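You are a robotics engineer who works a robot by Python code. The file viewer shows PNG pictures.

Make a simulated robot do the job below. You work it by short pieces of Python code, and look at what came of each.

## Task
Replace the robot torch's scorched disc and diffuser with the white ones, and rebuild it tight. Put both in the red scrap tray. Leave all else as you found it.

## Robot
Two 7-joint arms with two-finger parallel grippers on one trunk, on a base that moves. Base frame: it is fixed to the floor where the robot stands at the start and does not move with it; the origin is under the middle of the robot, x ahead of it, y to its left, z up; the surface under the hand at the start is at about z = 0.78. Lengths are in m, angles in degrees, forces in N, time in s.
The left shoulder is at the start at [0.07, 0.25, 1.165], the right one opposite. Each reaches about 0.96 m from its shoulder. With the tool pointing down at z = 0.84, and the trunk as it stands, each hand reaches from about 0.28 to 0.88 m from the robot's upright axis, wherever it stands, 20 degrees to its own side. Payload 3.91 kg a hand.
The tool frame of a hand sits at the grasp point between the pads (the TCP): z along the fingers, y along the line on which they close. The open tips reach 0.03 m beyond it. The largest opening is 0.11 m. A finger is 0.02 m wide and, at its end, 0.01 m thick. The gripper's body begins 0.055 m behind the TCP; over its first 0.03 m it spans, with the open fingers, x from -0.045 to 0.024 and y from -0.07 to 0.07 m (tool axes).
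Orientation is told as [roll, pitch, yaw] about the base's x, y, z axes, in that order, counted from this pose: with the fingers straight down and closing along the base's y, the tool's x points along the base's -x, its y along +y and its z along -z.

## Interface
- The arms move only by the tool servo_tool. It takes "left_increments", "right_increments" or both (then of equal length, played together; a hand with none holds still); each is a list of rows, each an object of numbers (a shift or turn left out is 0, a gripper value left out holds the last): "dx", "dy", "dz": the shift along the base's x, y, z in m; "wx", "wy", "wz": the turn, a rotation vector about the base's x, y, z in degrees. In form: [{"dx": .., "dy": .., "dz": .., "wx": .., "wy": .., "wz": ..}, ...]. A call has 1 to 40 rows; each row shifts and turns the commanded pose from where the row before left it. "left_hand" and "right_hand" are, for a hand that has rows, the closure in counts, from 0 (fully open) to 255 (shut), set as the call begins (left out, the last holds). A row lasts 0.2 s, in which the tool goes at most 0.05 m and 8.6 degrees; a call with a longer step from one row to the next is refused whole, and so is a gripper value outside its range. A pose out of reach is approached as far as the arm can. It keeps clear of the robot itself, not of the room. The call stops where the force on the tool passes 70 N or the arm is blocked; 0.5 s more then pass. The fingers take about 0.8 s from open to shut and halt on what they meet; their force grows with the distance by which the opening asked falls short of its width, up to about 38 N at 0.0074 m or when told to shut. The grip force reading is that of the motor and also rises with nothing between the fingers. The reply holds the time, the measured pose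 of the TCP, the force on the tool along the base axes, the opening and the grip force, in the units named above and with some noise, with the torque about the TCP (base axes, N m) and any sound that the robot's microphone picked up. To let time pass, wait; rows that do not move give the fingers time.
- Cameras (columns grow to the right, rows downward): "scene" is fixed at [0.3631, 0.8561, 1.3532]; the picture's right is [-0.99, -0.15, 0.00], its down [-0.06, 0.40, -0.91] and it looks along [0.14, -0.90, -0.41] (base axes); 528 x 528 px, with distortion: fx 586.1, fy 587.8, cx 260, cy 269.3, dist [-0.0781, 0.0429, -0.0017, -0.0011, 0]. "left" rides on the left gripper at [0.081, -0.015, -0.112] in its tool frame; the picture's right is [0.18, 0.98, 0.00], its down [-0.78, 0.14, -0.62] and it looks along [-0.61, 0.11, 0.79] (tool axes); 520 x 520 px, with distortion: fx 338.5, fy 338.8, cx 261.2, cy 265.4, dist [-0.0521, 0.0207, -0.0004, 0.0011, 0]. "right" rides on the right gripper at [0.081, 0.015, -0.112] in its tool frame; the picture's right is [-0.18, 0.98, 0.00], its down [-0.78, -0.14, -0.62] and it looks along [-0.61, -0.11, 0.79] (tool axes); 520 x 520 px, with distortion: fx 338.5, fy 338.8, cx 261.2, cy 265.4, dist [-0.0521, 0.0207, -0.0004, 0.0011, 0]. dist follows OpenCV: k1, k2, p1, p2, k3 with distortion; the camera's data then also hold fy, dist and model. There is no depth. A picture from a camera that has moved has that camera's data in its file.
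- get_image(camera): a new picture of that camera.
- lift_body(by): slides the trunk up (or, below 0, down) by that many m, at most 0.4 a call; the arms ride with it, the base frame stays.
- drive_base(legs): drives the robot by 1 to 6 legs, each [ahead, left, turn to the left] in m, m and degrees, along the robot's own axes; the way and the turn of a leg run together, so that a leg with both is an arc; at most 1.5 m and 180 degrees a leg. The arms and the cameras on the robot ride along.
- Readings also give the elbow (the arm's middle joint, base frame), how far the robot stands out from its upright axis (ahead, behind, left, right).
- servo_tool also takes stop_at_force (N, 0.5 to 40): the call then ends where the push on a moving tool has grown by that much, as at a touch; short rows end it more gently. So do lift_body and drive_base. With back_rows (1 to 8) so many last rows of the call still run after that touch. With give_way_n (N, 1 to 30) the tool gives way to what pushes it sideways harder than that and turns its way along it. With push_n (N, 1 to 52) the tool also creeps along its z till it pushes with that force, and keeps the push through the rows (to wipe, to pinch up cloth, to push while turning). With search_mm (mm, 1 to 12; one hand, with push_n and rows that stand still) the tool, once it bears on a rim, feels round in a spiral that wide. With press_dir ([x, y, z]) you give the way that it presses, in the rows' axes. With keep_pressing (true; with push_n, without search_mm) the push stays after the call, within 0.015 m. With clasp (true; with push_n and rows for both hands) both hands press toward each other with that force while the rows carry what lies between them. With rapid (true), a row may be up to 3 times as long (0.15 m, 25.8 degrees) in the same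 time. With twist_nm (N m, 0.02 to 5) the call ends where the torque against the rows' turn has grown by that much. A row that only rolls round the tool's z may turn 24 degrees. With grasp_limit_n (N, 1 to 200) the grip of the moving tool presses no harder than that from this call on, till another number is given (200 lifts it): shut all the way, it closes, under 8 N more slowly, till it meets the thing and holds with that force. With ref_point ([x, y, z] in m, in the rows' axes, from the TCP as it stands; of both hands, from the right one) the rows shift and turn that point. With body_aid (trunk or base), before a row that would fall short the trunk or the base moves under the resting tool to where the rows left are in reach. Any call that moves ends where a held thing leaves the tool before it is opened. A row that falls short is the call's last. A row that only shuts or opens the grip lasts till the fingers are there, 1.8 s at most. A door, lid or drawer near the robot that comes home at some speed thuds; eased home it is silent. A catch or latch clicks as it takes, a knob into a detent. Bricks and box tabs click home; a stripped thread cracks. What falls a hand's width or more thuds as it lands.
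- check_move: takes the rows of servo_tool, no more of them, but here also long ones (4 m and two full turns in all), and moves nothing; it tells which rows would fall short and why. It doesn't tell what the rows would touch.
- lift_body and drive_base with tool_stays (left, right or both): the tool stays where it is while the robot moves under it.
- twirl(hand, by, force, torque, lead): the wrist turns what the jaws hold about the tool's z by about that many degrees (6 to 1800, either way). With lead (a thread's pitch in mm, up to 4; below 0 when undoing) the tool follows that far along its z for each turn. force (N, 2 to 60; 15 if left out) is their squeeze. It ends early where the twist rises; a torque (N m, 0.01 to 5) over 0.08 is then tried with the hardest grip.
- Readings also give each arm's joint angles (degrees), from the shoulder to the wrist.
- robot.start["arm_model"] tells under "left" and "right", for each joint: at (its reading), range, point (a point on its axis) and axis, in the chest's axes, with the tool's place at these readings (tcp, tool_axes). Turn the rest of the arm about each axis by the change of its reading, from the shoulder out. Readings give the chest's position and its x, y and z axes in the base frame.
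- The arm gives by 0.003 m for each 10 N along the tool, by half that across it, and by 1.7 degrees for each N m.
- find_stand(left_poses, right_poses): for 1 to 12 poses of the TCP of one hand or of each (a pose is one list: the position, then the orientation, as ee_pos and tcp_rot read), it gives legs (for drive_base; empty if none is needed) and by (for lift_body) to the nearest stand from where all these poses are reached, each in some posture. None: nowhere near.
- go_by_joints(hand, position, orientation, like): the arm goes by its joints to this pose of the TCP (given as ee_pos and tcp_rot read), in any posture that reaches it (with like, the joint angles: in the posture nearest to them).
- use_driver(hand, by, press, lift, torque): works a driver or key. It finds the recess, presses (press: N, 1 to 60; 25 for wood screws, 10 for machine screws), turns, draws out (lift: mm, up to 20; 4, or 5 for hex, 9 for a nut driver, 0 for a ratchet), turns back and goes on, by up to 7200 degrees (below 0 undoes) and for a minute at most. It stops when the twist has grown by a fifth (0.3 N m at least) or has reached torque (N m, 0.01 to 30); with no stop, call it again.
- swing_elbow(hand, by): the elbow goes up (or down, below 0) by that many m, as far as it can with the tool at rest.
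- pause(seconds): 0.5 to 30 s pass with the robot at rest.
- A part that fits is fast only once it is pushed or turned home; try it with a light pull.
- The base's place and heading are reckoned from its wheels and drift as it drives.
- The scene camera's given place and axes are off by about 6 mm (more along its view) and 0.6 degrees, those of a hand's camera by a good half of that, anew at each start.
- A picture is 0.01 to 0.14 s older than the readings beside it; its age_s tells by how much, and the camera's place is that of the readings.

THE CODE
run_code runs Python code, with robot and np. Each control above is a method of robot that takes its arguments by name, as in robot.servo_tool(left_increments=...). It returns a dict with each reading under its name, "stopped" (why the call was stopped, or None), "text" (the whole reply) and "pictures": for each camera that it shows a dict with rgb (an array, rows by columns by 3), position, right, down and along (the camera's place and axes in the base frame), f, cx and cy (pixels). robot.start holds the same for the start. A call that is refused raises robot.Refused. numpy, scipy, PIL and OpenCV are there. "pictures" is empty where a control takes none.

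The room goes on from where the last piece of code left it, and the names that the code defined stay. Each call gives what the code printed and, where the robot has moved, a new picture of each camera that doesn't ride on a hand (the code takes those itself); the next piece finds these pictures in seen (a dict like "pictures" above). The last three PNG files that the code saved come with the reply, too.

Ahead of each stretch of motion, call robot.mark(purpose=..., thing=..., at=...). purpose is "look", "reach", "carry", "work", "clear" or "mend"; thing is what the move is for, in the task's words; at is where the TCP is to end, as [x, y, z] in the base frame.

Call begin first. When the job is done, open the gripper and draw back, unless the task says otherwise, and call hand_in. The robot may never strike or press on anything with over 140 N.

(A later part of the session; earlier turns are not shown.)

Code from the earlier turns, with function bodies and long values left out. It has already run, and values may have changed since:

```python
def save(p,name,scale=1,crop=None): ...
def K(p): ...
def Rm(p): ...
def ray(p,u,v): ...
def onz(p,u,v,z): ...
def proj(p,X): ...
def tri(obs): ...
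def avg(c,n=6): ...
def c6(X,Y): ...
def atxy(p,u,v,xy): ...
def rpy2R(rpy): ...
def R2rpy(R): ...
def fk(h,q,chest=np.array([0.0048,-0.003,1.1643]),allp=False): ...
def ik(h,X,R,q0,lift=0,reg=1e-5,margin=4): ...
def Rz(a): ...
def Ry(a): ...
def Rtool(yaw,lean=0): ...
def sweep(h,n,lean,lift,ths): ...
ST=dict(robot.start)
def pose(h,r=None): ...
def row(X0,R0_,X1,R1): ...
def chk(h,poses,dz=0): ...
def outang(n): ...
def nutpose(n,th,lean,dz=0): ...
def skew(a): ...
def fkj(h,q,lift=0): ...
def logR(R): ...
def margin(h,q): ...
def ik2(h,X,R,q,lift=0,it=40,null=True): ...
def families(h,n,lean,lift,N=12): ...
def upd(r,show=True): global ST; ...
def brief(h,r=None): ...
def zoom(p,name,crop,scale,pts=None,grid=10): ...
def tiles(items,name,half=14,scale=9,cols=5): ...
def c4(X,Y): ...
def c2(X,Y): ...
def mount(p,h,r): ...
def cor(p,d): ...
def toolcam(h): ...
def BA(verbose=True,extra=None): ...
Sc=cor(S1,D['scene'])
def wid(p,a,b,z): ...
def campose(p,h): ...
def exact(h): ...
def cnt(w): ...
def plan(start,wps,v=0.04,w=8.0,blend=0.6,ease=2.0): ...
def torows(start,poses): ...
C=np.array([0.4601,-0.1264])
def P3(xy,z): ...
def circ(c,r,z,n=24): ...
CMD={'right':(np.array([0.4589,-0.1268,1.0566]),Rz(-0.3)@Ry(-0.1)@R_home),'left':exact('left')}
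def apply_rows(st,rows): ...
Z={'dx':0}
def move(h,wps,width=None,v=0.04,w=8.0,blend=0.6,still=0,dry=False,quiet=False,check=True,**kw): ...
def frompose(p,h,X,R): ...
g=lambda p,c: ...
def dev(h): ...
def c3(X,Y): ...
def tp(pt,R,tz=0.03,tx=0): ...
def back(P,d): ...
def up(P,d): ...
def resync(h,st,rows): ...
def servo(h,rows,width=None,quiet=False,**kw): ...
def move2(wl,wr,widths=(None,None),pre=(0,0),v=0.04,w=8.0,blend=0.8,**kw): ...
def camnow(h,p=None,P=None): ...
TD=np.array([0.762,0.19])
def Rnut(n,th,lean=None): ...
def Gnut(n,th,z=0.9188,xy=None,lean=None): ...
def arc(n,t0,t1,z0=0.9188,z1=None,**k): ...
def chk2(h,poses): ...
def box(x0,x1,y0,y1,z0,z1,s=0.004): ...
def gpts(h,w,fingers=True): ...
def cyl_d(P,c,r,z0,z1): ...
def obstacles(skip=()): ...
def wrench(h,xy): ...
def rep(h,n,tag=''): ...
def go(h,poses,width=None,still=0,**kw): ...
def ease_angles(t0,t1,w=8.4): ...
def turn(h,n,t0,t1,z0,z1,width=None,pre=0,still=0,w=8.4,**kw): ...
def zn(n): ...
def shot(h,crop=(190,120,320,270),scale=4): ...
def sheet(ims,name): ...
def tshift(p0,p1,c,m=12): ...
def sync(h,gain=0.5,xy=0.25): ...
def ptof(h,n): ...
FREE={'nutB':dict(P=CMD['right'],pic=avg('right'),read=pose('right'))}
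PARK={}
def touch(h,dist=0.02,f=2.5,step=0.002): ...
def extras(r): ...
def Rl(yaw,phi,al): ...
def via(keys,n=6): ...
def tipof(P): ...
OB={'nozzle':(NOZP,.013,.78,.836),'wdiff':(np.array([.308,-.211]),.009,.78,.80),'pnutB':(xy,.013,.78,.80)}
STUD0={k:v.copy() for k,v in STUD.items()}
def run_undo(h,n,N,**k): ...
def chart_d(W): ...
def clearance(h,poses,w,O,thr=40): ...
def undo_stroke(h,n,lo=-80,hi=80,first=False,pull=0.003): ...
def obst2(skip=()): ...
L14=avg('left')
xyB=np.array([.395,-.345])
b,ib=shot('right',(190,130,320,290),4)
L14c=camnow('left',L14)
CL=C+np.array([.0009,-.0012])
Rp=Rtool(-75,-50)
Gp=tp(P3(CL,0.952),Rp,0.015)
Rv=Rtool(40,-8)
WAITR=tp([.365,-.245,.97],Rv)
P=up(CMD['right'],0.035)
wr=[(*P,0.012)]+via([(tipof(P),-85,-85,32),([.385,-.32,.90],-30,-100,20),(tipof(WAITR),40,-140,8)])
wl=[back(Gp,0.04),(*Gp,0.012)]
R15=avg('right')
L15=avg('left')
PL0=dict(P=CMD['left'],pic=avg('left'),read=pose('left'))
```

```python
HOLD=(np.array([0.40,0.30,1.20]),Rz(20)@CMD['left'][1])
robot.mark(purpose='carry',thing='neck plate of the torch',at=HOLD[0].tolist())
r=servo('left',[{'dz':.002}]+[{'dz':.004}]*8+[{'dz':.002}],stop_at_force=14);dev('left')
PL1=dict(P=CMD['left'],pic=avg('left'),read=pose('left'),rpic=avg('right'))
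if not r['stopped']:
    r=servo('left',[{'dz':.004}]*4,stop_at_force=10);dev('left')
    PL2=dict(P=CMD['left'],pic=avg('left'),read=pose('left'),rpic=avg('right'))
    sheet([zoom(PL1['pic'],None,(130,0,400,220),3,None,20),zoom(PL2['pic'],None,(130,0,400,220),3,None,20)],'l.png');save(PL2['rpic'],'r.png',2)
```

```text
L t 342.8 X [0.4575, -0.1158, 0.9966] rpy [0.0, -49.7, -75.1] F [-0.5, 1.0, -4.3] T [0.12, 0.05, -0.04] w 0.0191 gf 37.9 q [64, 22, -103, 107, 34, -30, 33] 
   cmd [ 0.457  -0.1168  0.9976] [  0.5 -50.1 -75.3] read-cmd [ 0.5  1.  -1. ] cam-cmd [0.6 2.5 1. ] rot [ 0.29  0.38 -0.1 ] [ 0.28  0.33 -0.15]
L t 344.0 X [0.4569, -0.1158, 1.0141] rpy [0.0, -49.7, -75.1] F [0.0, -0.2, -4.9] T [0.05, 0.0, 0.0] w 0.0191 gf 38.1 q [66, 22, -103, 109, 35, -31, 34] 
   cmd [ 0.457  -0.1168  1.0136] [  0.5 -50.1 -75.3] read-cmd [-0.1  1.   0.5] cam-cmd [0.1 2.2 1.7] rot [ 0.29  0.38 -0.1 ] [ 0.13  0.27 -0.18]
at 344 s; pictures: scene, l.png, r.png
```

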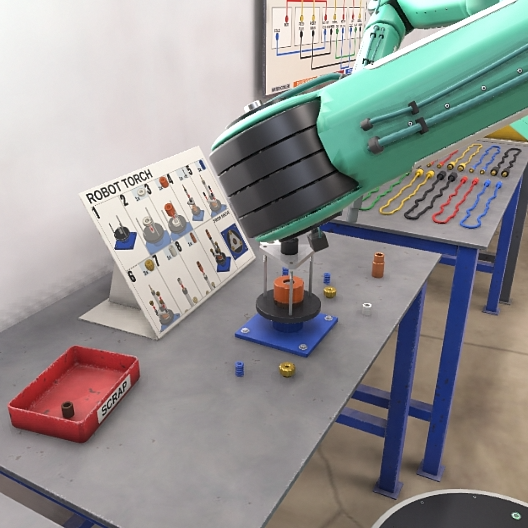

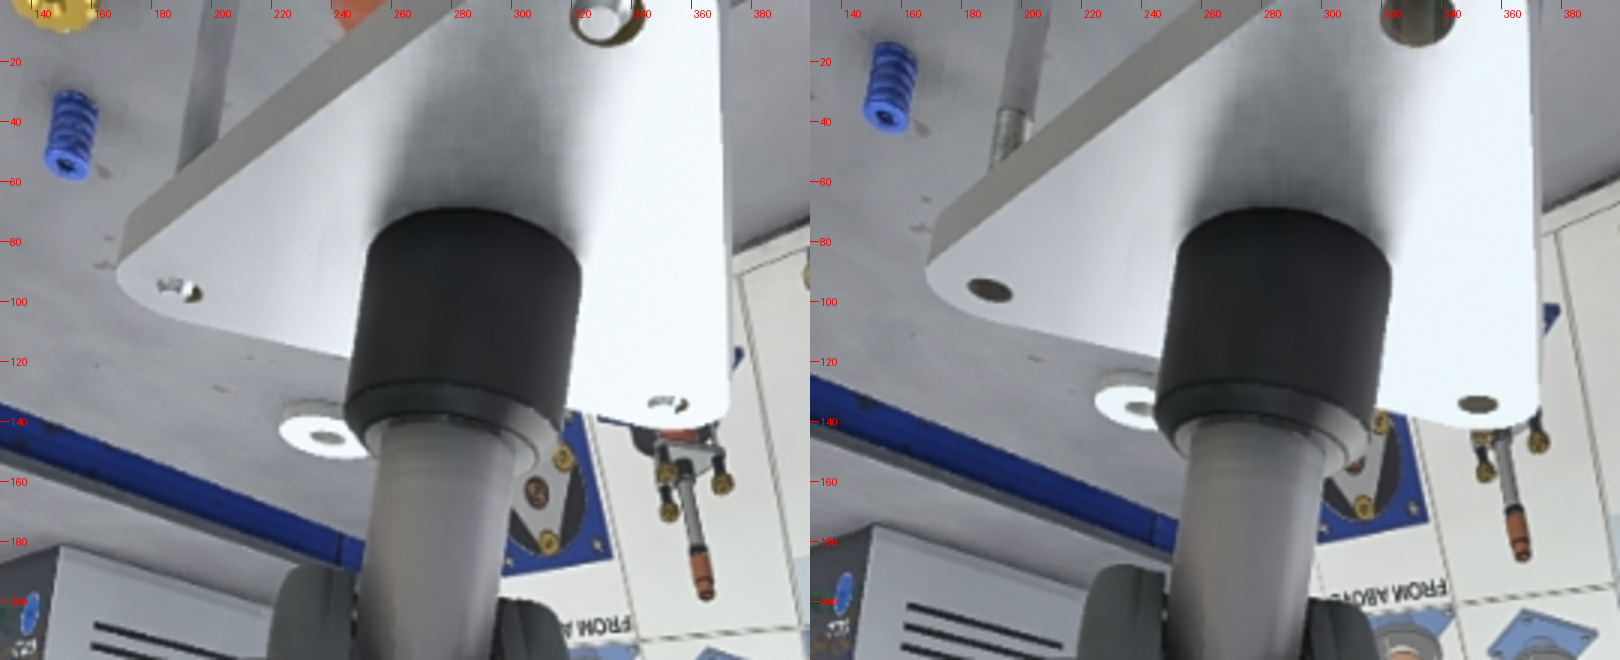

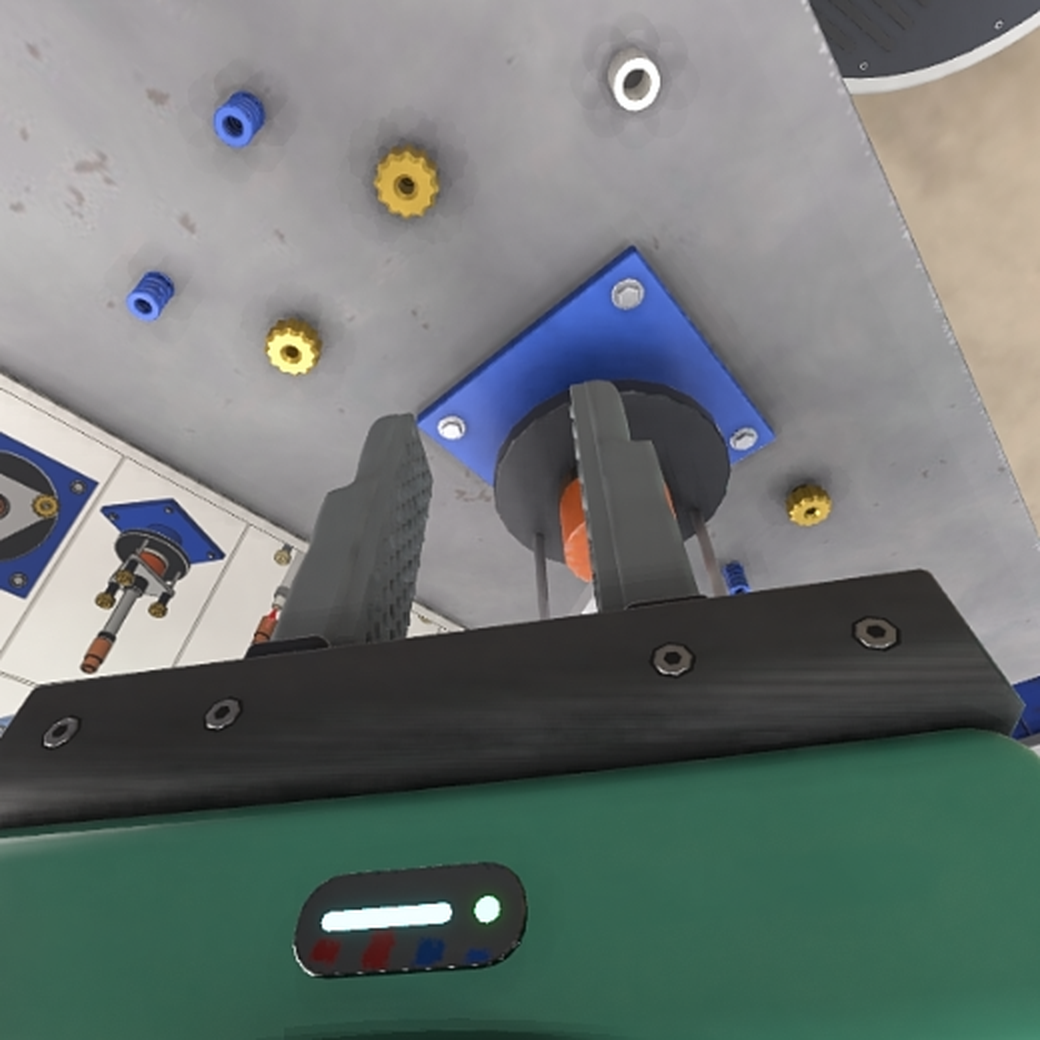

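```python
PL2['spic']=avg('scene')
HOLD=(np.array([0.50,0.32,1.14]),Rz(30)@CMD['left'][1])
wl=[(*up(CMD['left'],0.03),0.015),(np.array([.47,.05,1.10]),Rz(8)@CMD['left'][1]),HOLD]
wr=[tp([.42,-.17,.99],Rv),tp(P3(C,.965),Rv)]
robot.mark(purpose='reach',thing='orange block of the torch',at=tp(P3(C,.856),Rv)[0].tolist())
move2(wl,wr,widths=(None,0.07),pre=(0,8),v=0.035)
R16=avg('right');S16=avg('scene')
R16c=camnow('right',R16)
zoom(R16,'r.png',(130,50,400,320),4,proj(R16c,circ(C,.026,.881)+sum([circ(STUD0[n],.002,.927,6)+circ(STUD0[n],.003,.8333,6) for n in 'ABC'],[])),20)
zoom(S16,'s.png',(240,240,340,340),10,proj(Sc,circ(C,.026,.881)+circ(C,.026,.841)+circ(C,.026,.833)))
```

```text
L t 348.6 X [0.5004, 0.321, 1.1411] rpy [0.0, -49.8, -45.0] F [0.2, -0.5, -4.1] T [0.02, 0.04, 0.02] w 0.0191 gf 38.0 q [93, 85, -115, 126, 82, -23, -6] 
   cmd [0.5  0.32 1.14] [  0.5 -50.1 -45.3] read-cmd [0.4 1.  1.1] cam-cmd [0.4 3.3 2.6] rot [-0.01  0.4   0.  ] [-0.05  0.39 -0.01]
R t 348.6 X [0.4564, -0.1298, 0.9944] rpy [0.2, -8.1, 40.0] F [-0.8, -0.6, -0.1] T [0.0, 0.02, 0.05] w 0.0695 gf 0.0 q [82, 39, -115, 119, 62, -62, 49] 
   cmd [ 0.4569 -0.1291  0.9947] [ 0. -8. 40.] read-cmd [-0.5 -0.7 -0.3] cam-cmd [ 0.4 -1.5 -1. ] rot [0.22 0.05 0.03] [ 0.24  0.05 -0.04]
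at 349 s; pictures: scene, r.png, s.png
```

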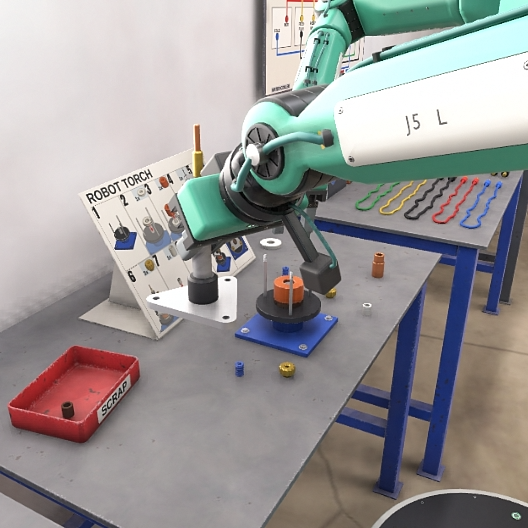

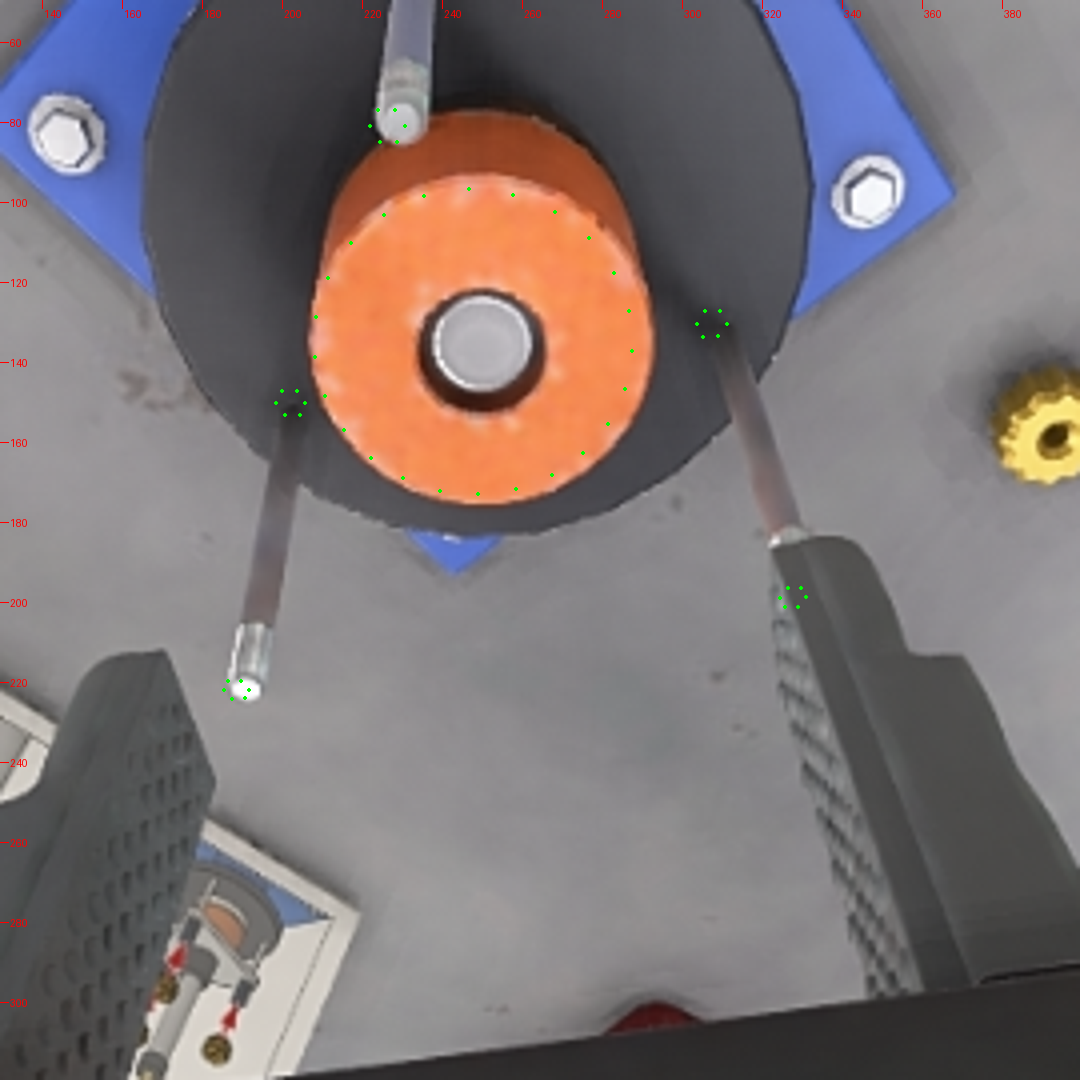

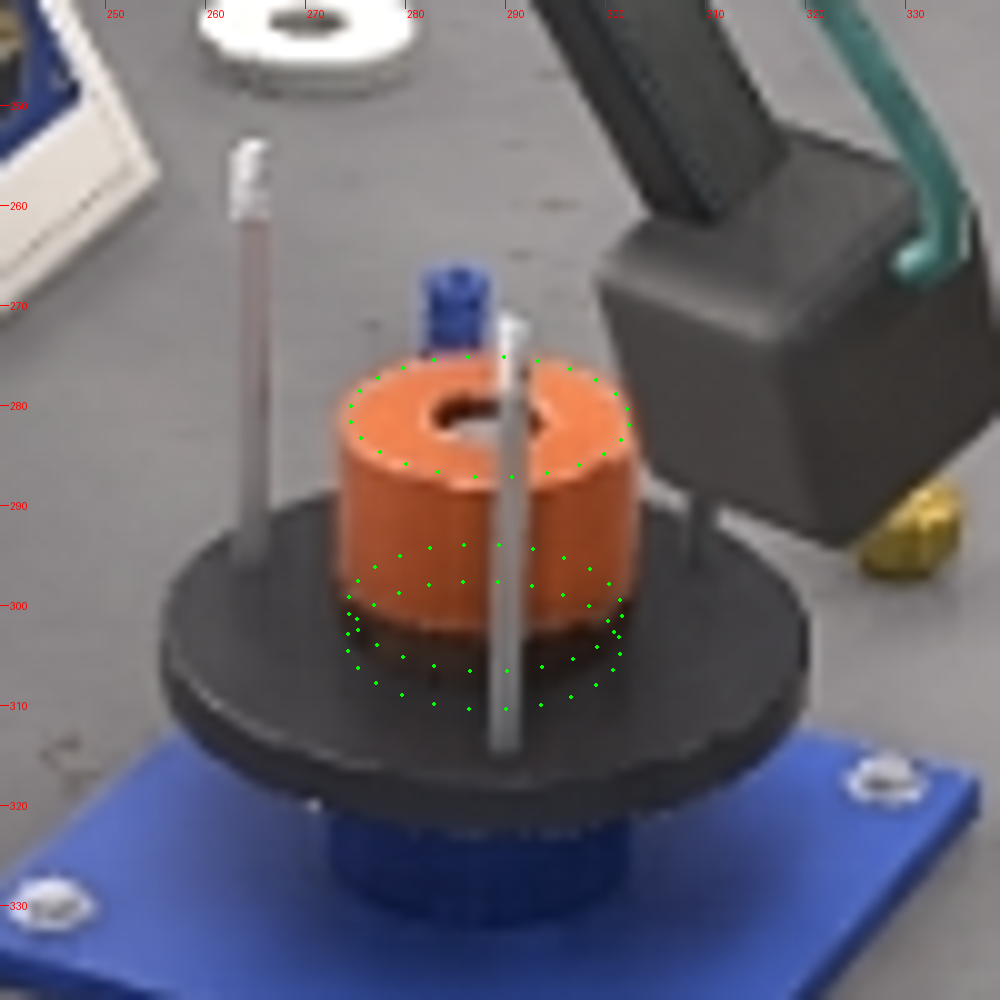

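```python
print(atxy(Sc,290,313.6,STUD0['C']),atxy(Sc,264.7,295.6,STUD0['A']),atxy(Sc,290.7,271.3,STUD0['C']),atxy(Sc,264.5,253.8,STUD0['A']))
CR=onz(R16c,250.1,134.6,.881)[:2];print(CR,onz(R16c,250,135.2,.877),onz(R16c,229.2,79.8,.927),onz(R16c,190.8,221.6,.927),STUD0)
CR=np.array([0.4593,-0.1256])
def obst3(skip=()):
    O={'flange':(C,.063,.825,.840)}
    for n in 'ABC': O['stud'+n]=(STUD0[n],.003,.83,.928)
    return {k:v for k,v in {**O,**OB}.items() if k not in skip}
Gk=tp(P3(CR,.857),Rv)
print(clearance('right',plan(CMD['right'],[Gk,tp(P3(CR,.8435),Rv)],.01),.07,obst3()))
move('right',[Gk],v=0.022)
servo('right',[Z]*4,width=0,grasp_limit_n=25)
FREE['block']=dict(P=CMD['right'],pic=avg('right'),read=pose('right'))
zoom(FREE['block']['pic'],'r.png',(130,50,400,320),4,proj(camnow('right',FREE['block']['pic']),circ(CR,.028,.881)+circ(CR,.009,.877)),20)
```

```text
[ 0.4512 -0.0772  0.8396] [ 0.507  -0.1435  0.8384] [ 0.4519 -0.0771  0.9239] [ 0.5078 -0.1434  0.9258]
[ 0.4574 -0.1263] [ 0.4594 -0.1252  0.877 ] [ 0.4207 -0.1576  0.927 ] [ 0.5062 -0.1424  0.927 ] {'A': array([ 0.5071, -0.1435]), 'B': array([ 0.4218, -0.1585]), 'C': array([ 0.4514, -0.0772])}
{'flange': 2.1, 'studA': 10.6, 'studB': 10.8, 'studC': 10.7}
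R t 350.6 X [0.4564, -0.1283, 0.886] rpy [0.2, -8.1, 40.0] F [0.5, 0.1, 0.3] T [-0.02, 0.03, 0.02] w 0.0695 gf 0.1 q [72, 34, -118, 108, 53, -54, 49] 
   cmd [ 0.4561 -0.1283  0.8867] [ 0. -8. 40.] read-cmd [ 0.3 -0.  -0.7] cam-cmd [ 0.2 -0.5  0.1] rot [0.22 0.05 0.03] [ 0.31  0.01 -0.05]
R t 352.2 X [0.456, -0.129, 0.8865] rpy [0.0, -8.0, 39.9] F [-0.6, -0.7, -0.3] T [0.03, -0.03, 0.01] w 0.0554 gf 21.8 q [72, 34, -118, 108, 53, -55, 49]
at 352 s; pictures: scene, r.png
```

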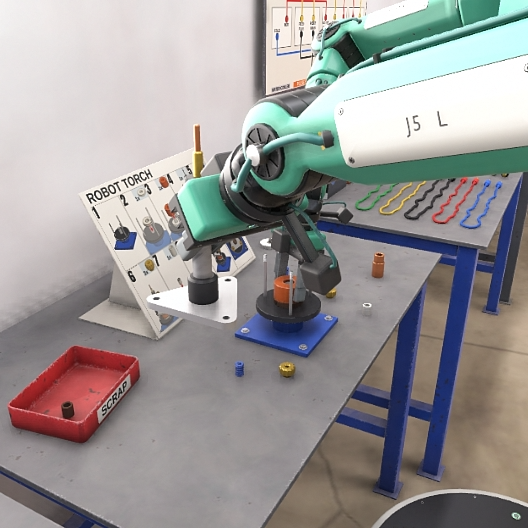

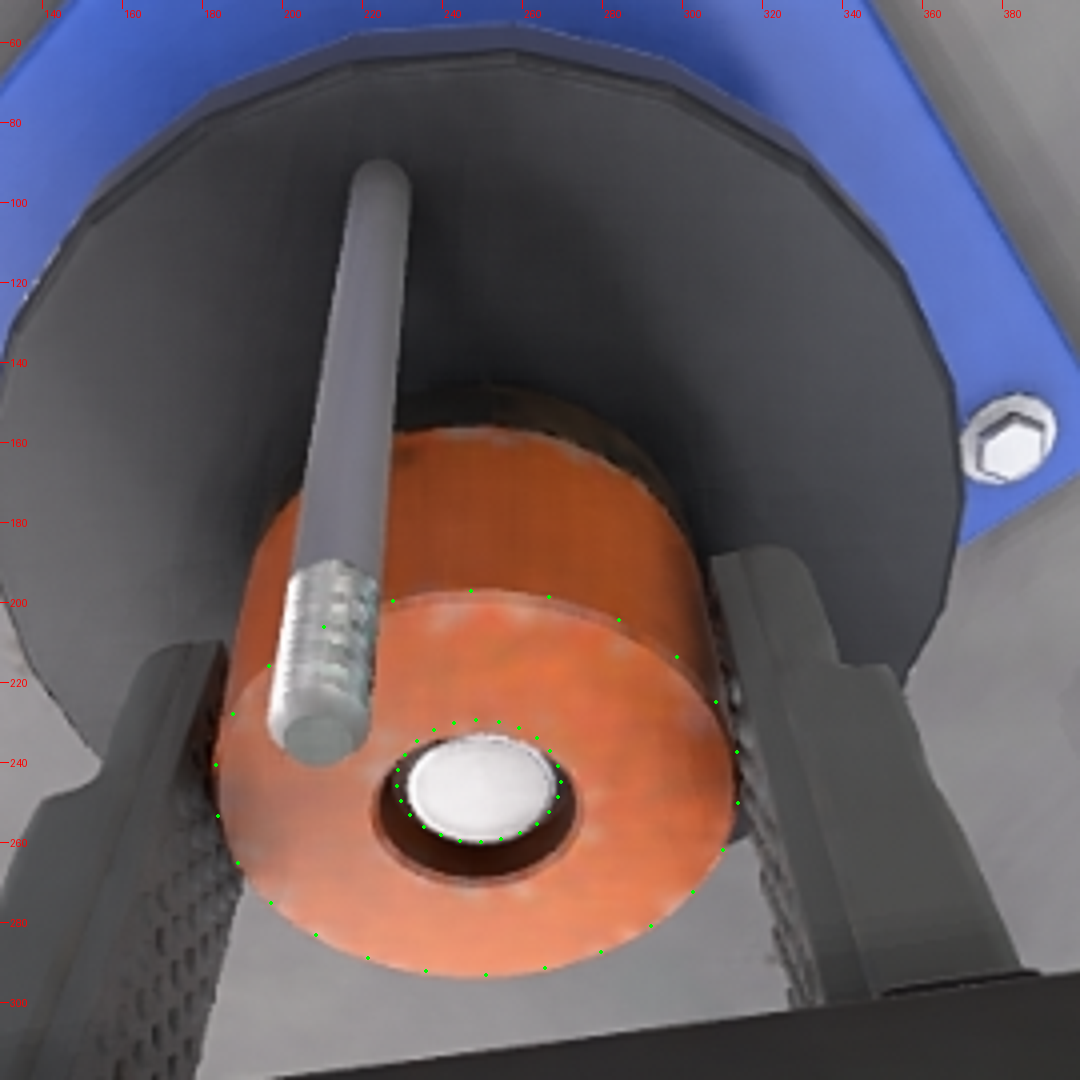

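```python
xyK=np.array([.425,-.45])
robot.mark(purpose='carry',thing='orange block of the torch',at=tp(P3(xyK,.787),Rv)[0].tolist())
r=servo('right',[{'dz':.002}]+[{'dz':.004}]*3,stop_at_force=12);assert not r['stopped']
move('right',[(*tp(P3(CR,.89),Rv),0.012),(*tp(P3(CR,.962),Rv),0.025),tp([.44,-.30,.96],Rv),tp(P3(xyK,.87),Rv),(*tp(P3(xyK,.797),Rv),0.025)],v=0.04,blend=0.6)
touch('right',f=3)
b,ib=shot('right',(130,130,400,320),3);ib.save('r.png')
PARK['block']=dict(P=CMD['right'],xy=xyK,pic=b,read=pose('right'));OB['pblock']=(xyK,.028,.78,.811);print(tipof(CMD['right']))
zoom(avg('scene'),'s.png',(240,240,340,340),10,proj(Sc,circ(C,.028,.85)+circ(C,.028,.84)+circ(C,.009,.878)))
```

```text
R t 353.4 X [0.4571, -0.1283, 0.9009] rpy [0.1, -8.1, 40.0] F [-1.0, -0.3, -1.6] T [0.03, 0.02, 0.01] w 0.0554 gf 22.1 q [73, 35, -118, 109, 54, -56, 49] 
R t 358.2 X [0.4218, -0.4526, 0.8263] rpy [0.1, -8.0, 39.8] F [0.1, 0.7, -1.8] T [0.01, -0.02, -0.01] w 0.0554 gf 22.3 q [65, 68, -120, 97, 66, -31, 4] 
   cmd [ 0.4218 -0.4527  0.8267] [ 0. -8. 40.] read-cmd [-0.   0.1 -0.4] cam-cmd [ 0.4 -0.5 -0.2] rot [ 0.08  0.06 -0.19] [ 0.23 -0.01 -0.16]
  >> ["stopped in row 7 (right hand): the force on the tool changed by as much as was asked; the commanded pose now lies on the row's line, as far along as the tool got"]
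R t 360.1 X [0.4218, -0.4532, 0.8163] rpy [0.1, -8.1, 39.8] F [-0.7, -0.3, -1.0] T [0.05, -0.04, 0.01] w 0.0554 gf 22.6 q [64, 66, -120, 95, 66, -30, 4] 
[ 0.425  -0.45    0.7867]
at 360 s; pictures: scene, r.png, s.png
```

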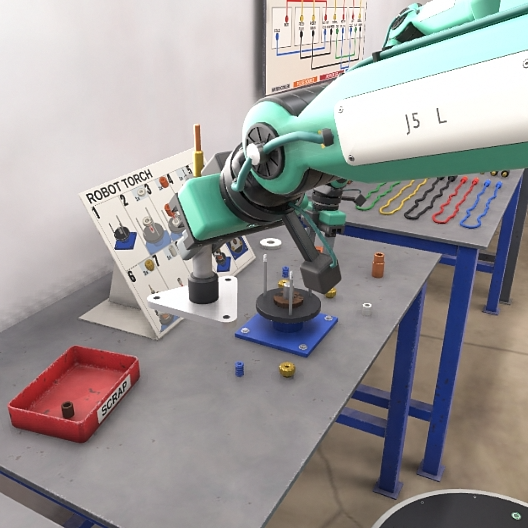

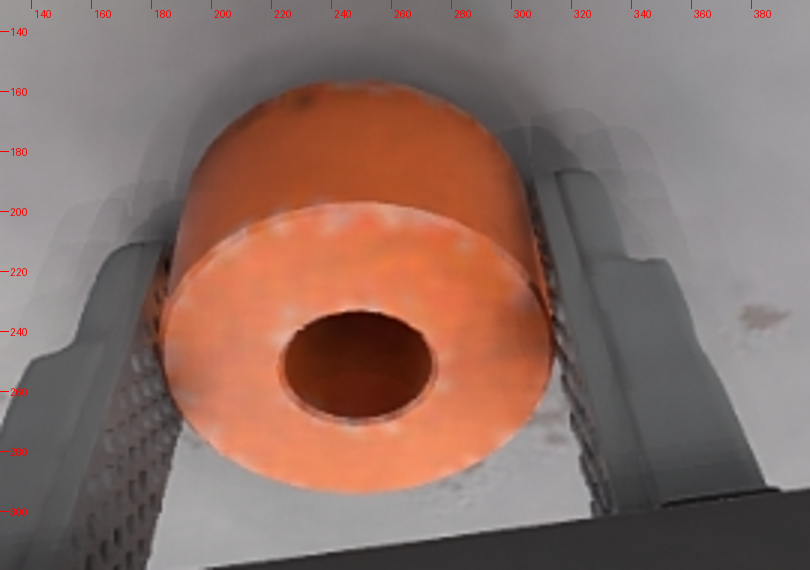

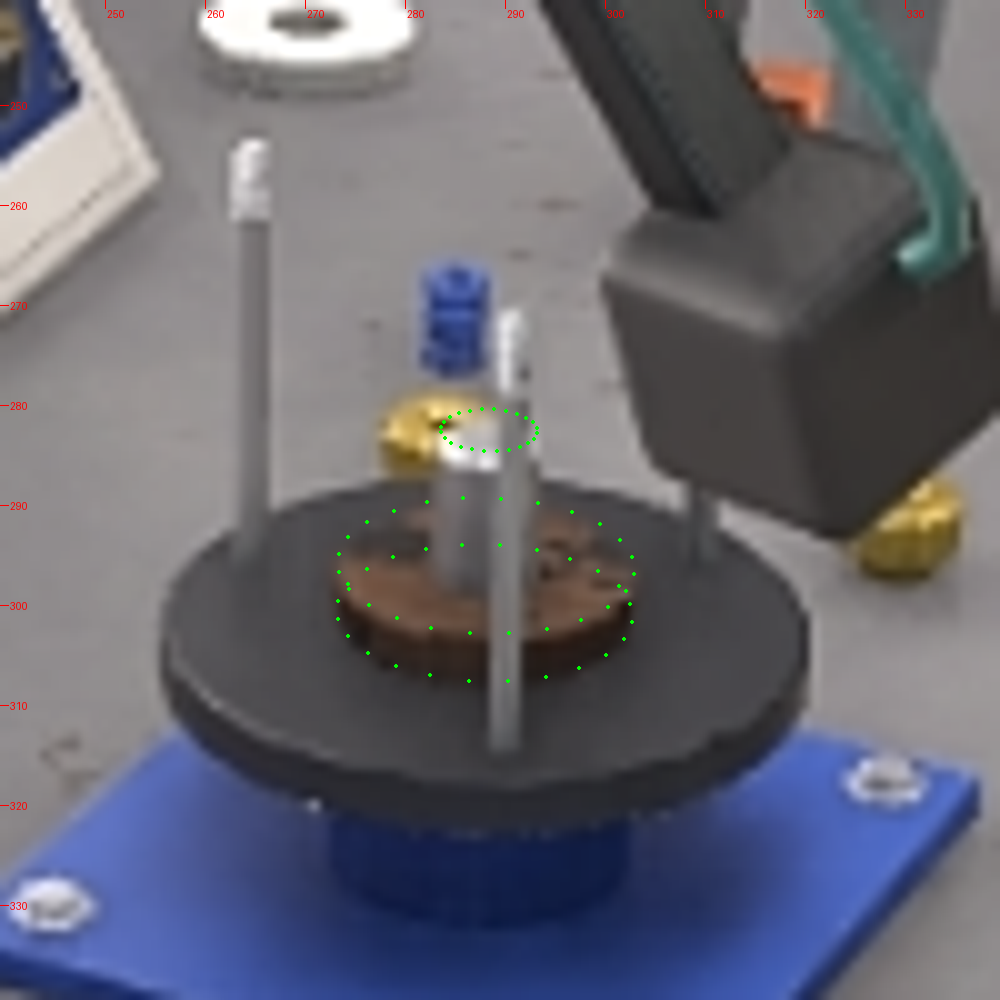

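```python
Gd0=tp(P3(CR,.8434),Rv)
robot.mark(purpose='reach',thing='scorched disc',at=Gd0[0].tolist())
wr=[(*up(CMD['right'],0.045),0.02),tp([.44,-.30,.95],Rv),tp(P3(CR,.955),Rv),(*tp(P3(CR,.858),Rv),0.022)]
pl=plan(CMD['right'],wr,.04,blend=0.7);print(clearance('right',pl,.07,obst3()))
servo('right',[Z]*2+torows(CMD['right'],pl),width=0.07);dev('right')
p=avg('right');print('bolt shift vs block grasp',tshift(FREE['block']['pic'],p,(368,146,396,174)),'stud',tshift(FREE['block']['pic'],p,(196,185,226,244)))
zoom(p,'r.png',(130,50,400,320),4,proj(camnow('right',p),circ(CR,.028,.85)+circ(CR,.009,.875)),20)
```

```text
{'flange': 16.6, 'studA': 12.2, 'studB': 15.7, 'studC': 12.2, 'pblock': 7.0, 'table': 10.3}
R t 365.3 X [0.4582, -0.1275, 0.8869] rpy [0.1, -8.0, 39.8] F [0.0, 0.2, 0.3] T [-0.03, 0.02, -0.01] w 0.0695 gf 0.0 q [66, 36, -111, 108, 52, -59, 45] 
   cmd [ 0.4561 -0.1283  0.8877] [ 0. -8. 40.] read-cmd [ 2.1  0.8 -0.8] cam-cmd [ 1.1 -1.9 -0.5] rot [ 0.08  0.06 -0.19] [0.06 0.03 0.06]
bolt shift vs block grasp [ 0.11 -1.42  0.96] stud [ 1.89 -6.29  0.72]
at 365 s; pictures: scene, r.png
```

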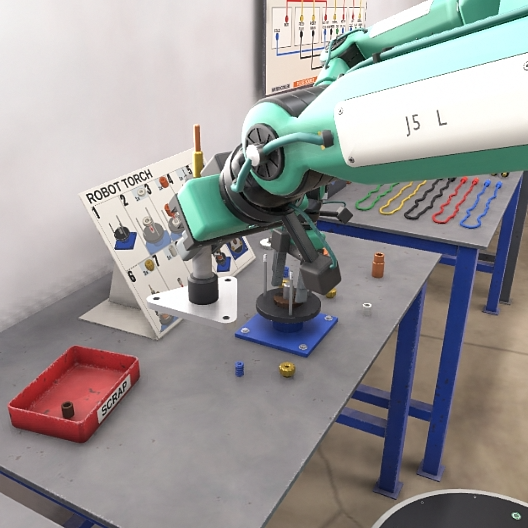

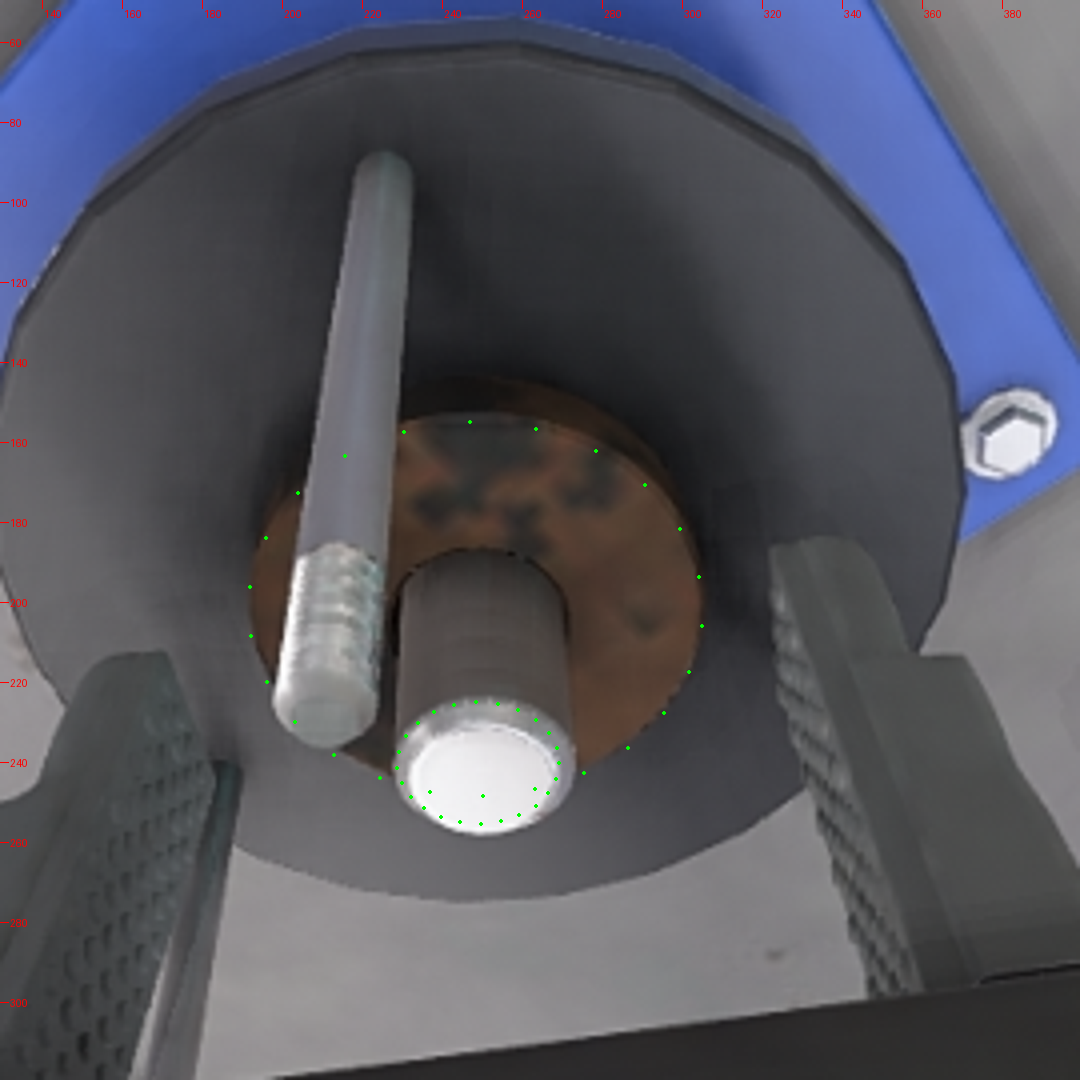

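```python
r=servo('right',[{'dz':-.004}]*3+[{'dz':-.0027}],stop_at_force=3);print(tipof(CMD['right']))
servo('right',[Z]*5,width=0,grasp_limit_n=22)
FREE['disc']=dict(P=CMD['right'],pic=avg('right'),read=pose('right'))
robot.mark(purpose='carry',thing='scorched disc',at=[0.735,0.105,0.82])
r=servo('right',[{'dz':.002}]+[{'dz':.004}]*3,stop_at_force=8)
p=avg('right')
sheet([zoom(FREE['disc']['pic'],None,(150,110,350,320),4,None,20),zoom(p,None,(150,110,350,320),4,None,20)],'r.png')
TK=np.array([0.742,0.112])
for lift in (0.02,0.05,0.08):
  for R_ in (Rtool(28,-8),Rtool(28,-12)):
    q,e=ik2('right',*tp(P3(TK,.787),R_),ST['right_joint angles'],lift,60);print(lift,q.round(),round(e,4),fkj('right',q,lift)[3][3])
print(ST['left_elbow'],ST['chest position'])
```

```text
R t 366.4 X [0.4561, -0.1283, 0.8724] rpy [0.1, -8.0, 39.8] F [0.2, -0.2, -0.5] T [0.01, -0.01, 0.02] w 0.0695 gf 0.0 q [65, 35, -112, 106, 51, -57, 45] 
[ 0.4593 -0.1256  0.8433]
R t 368.1 X [0.4561, -0.1287, 0.8721] rpy [0.1, -7.9, 39.7] F [-0.2, 1.4, 2.6] T [0.03, 0.03, 0.05] w 0.0548 gf 22.6 q [65, 36, -112, 106, 51, -57, 46] 
R t 369.4 X [0.4563, -0.1285, 0.886] rpy [0.1, -7.9, 39.7] F [-0.7, 0.2, -0.8] T [0.02, 0.0, -0.01] w 0.0548 gf 22.0 q [66, 36, -111, 107, 52, -59, 46] 
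0.02 [ 75. -13. -93.  30.  80. -70.  17.] 0.0 [ 0.4426 -0.1404  1.0857]
0.02 [ 75.  -9. -93.  38.  76. -67.  22.] 0.0 [ 0.4489 -0.1686  1.0821]
0.05 [ 72. -16. -93.  23.  79. -68.  14.] 0.0 [ 0.432  -0.122   1.1003]
0.05 [ 72. -11. -93.  34.  75. -65.  20.] 0.0 [ 0.441  -0.1559  1.0956]
0.08 [ 70. -23. -92.   9.  80. -65.   5.] 0.0001 [ 0.4095 -0.0786  1.1191]
0.08 [ 69. -14. -92.  28.  75. -62.  17.] 0.0 [ 0.4305 -0.1379  1.1103]
[0.1192, 0.6474, 1.3796] [0.0057, 0.0022, 1.3865]
at 369 s; pictures: scene, r.png
```

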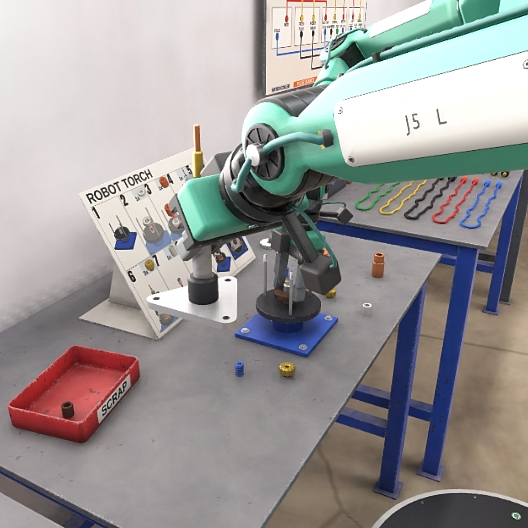

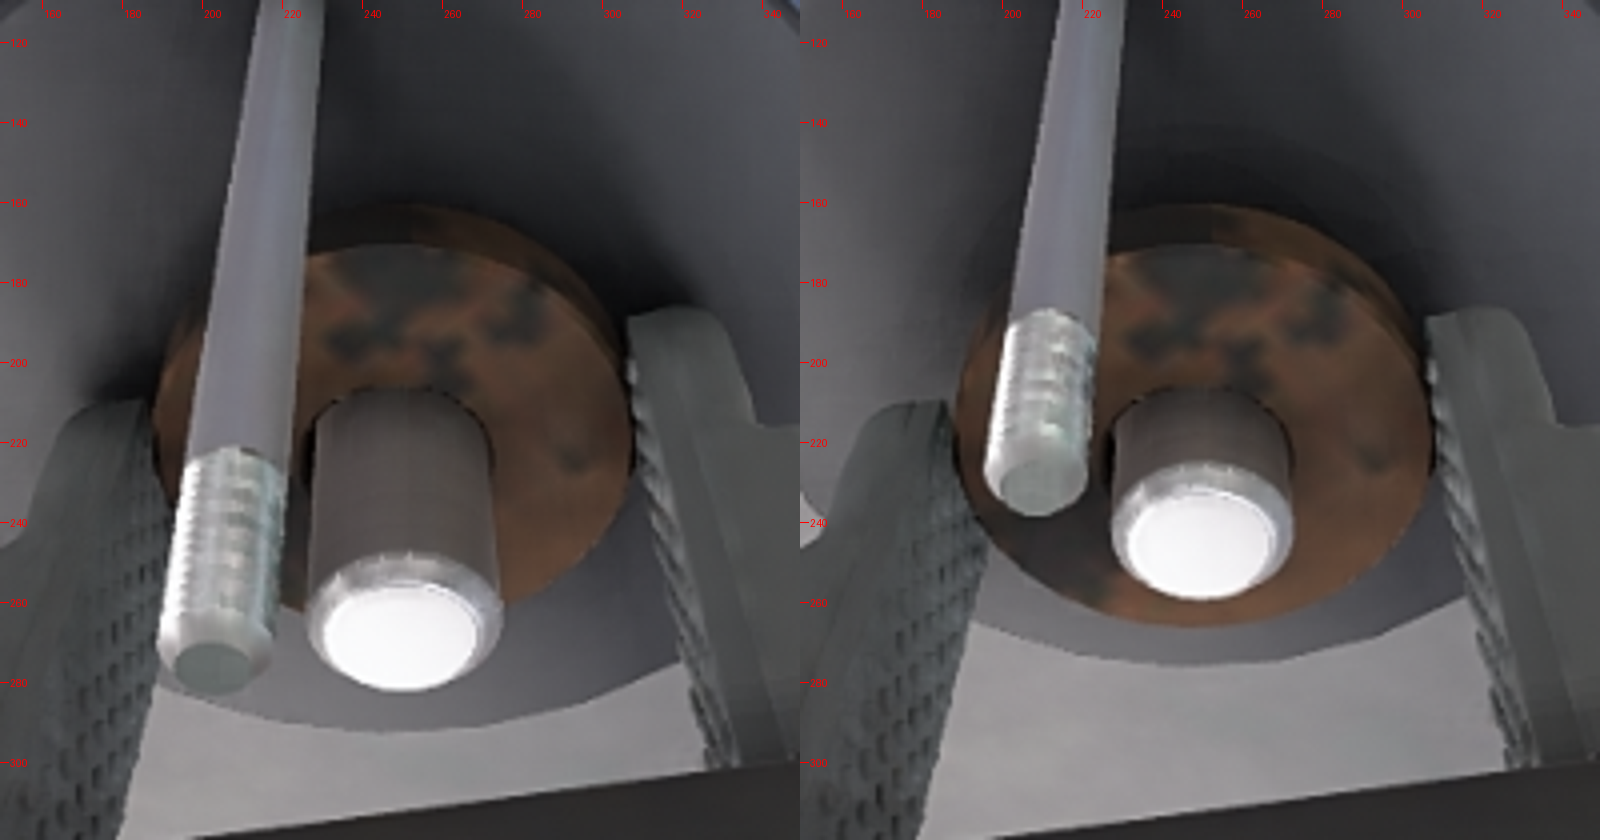

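```python
TK=np.array([0.748,0.126]);Rk=Rtool(18,-11);DROP=0.19
tc=np.array([(0.6865,0.072),(0.7097,0.246),(0.835,0.23),(0.811,0.056)])
TRAY={f'w{i}_{j}':(tc[i]+(tc[(i+1)%4]-tc[i])*f,.003,.78,.818) for i in range(4) for j,f in enumerate(np.linspace(0,1,30))}
c=clearance('right',[tp(P3(TK,.788),Rk)],.064,{**TRAY,'odiff':(TD,.009,.78,.805)},25);print(sorted(c.items(),key=lambda x:x[1])[:6])
wr=[(*tp(P3(CR,.885),Rv),0.012),(*tp(P3(CR,.962),Rv),0.025),tp([.60,.01,1.0],Rtool(28,-9)),tp(P3(TK,.802+DROP),Rk)]
move('right',wr,v=0.04,blend=0.6)
print(ST['right_elbow'],ST['left_elbow'],ST['left_ee_pos'])
save(avg('right'),'r.png',2)
```

```text
[('w3_15', 4.8), ('w3_14', 5.2), ('table', 6.1), ('w3_16', 6.4), ('w3_13', 7.0), ('w3_12', 8.8)]
R t 374.0 X [0.7431, 0.1245, 1.0222] rpy [-0.3, -11.3, 17.7] F [-0.5, 0.0, -1.1] T [0.0, 0.02, 0.02] w 0.0548 gf 22.5 q [76, -13, -94, 33, 76, -68, 32] 
   cmd [0.7426 0.1242 1.0214] [  0. -11.  18.] read-cmd [0.5 0.3 0.8] cam-cmd [ 0.6 -0.4  0.5] rot [-0.19 -0.38 -0.36] [-0.12 -0.36 -0.16]
[0.442, -0.1428, 1.2888] [0.1192, 0.6474, 1.3796] [0.4993, 0.3233, 1.1405]
at 374 s; pictures: scene, r.png
```

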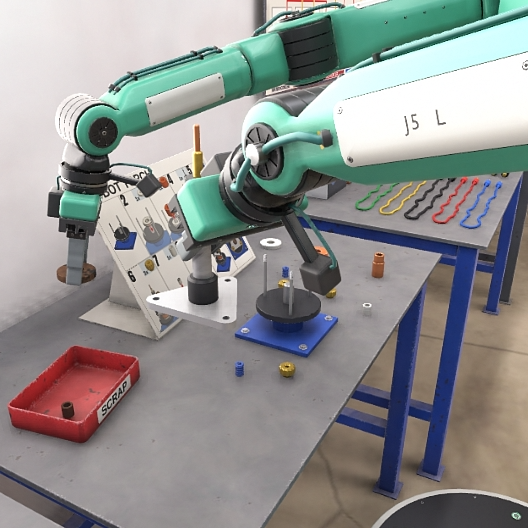

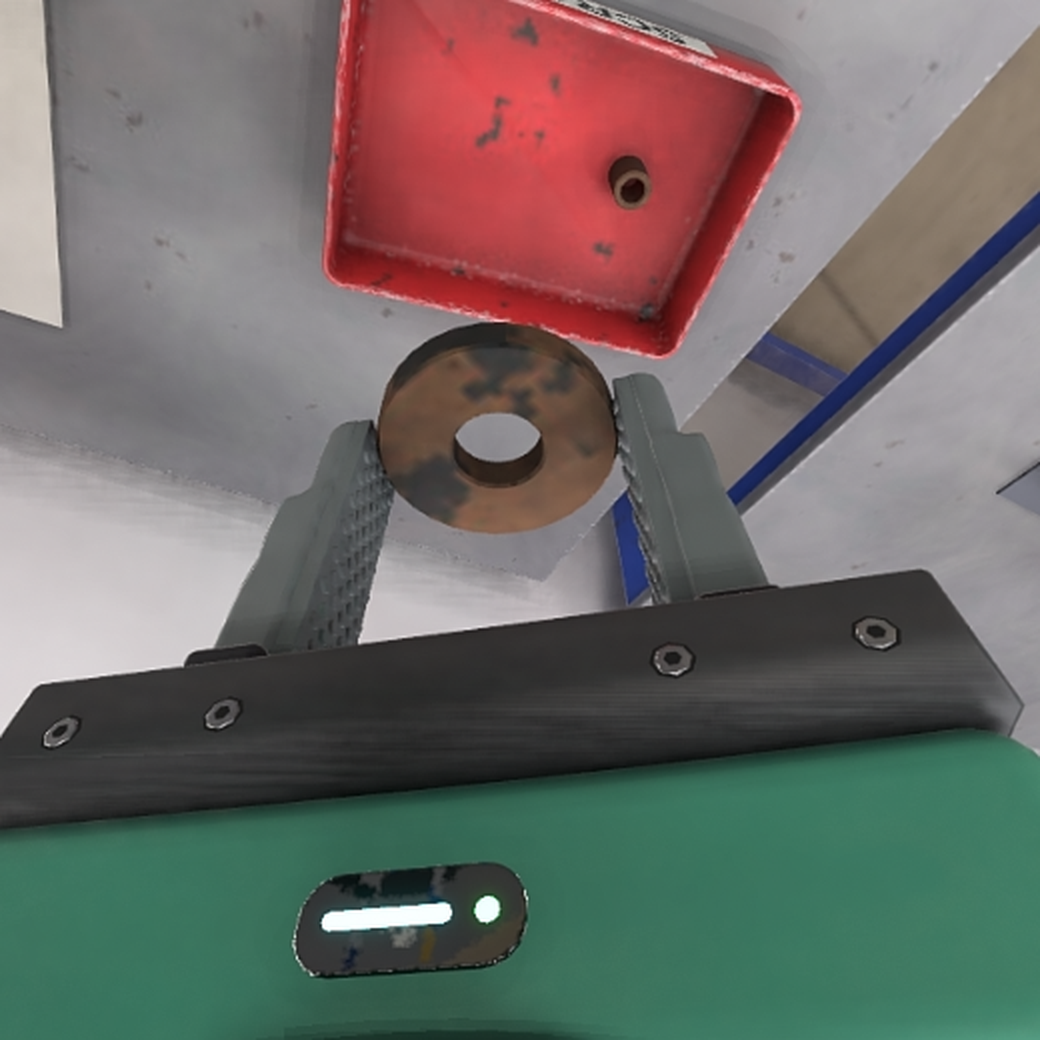

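```python
p=avg('right');pc=camnow('right',p)
for uv in [(340,40),(333,150),(327,260),(400,297),(650,352),(790,100),(600,10)]:
    print(uv,onz(pc,*c2(*uv),.816))
G=gpts('right',.064);P=tp(P3(TK,.788),Rk);W=P[0]+G@P[1].T;W=W[W[:,2]<.82];print(W.min(0),W.max(0),W[W[:,1].argmin()])
```

```text
(340, 40) [0.7139 0.0662 0.816 ]
(333, 150) [0.7529 0.0614 0.816 ]
(327, 260) [0.8015 0.0557 0.816 ]
(400, 297) [0.8168 0.0892 0.816 ]
(650, 352) [0.8339 0.2189 0.816 ]
(790, 100) [0.7113 0.2426 0.816 ]
(600, 10) [0.6927 0.1601 0.816 ]
[0.7164 0.0715 0.7861] [0.7703 0.177  0.8199] [0.7485 0.0715 0.8198]
at 374 s; pictures: none, as the robot has not moved
```

```python
def lift(by,**k):
    r=upd(robot.lift_body(by=by,**k));extras(r)
    for h in CMD: CMD[h]=up(CMD[h],by);brief(h);dev(h)
    return r
r=lift(-DROP);assert not r['stopped']
touch('right',dist=0.022,f=3);print(tipof(CMD['right']))
save(avg('right'),'r.png',2)
```

```text
R t 377.0 X [0.7447, 0.1239, 0.832] rpy [-0.3, -11.3, 17.7] F [-0.3, -0.3, -0.3] T [0.02, -0.01, 0.0] w 0.0548 gf 22.2 q [76, -13, -95, 33, 78, -68, 32] 
   cmd [0.7426 0.1242 0.8314] [  0. -11.  18.] read-cmd [ 2.1 -0.3  0.6] cam-cmd [-0.4 -0.9  0.7] rot [-0.19 -0.38 -0.36] [-0.17 -0.35 -0.18]
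L t 377.0 X [0.4992, 0.3209, 0.9503] rpy [-0.1, -49.8, -44.9] F [-0.1, 0.0, -4.3] T [0.07, 0.05, 0.0] w 0.0191 gf 38.0 q [94, 85, -115, 126, 81, -23, -5] 
   cmd [0.5  0.32 0.95] [  0.5 -50.1 -45.3] read-cmd [-0.8  0.9  0.3] cam-cmd [0.4 2.6 2.2] rot [-0.05  0.45  0.02] [-0.1   0.33 -0.01]
  >> ["stopped in row 10 (right hand): the force on the tool changed by as much as was asked; the commanded pose now lies on the row's line, as far along as the tool got"]
R t 379.5 X [0.742, 0.1241, 0.8163] rpy [-0.2, -11.2, 17.8] F [-0.7, -1.0, -0.9] T [-0.04, -0.01, 0.0] w 0.0548 gf 22.1 q [75, -14, -95, 31, 77, -67, 30] 
[0.748  0.126  0.7872]
at 379 s; pictures: scene, r.png
```

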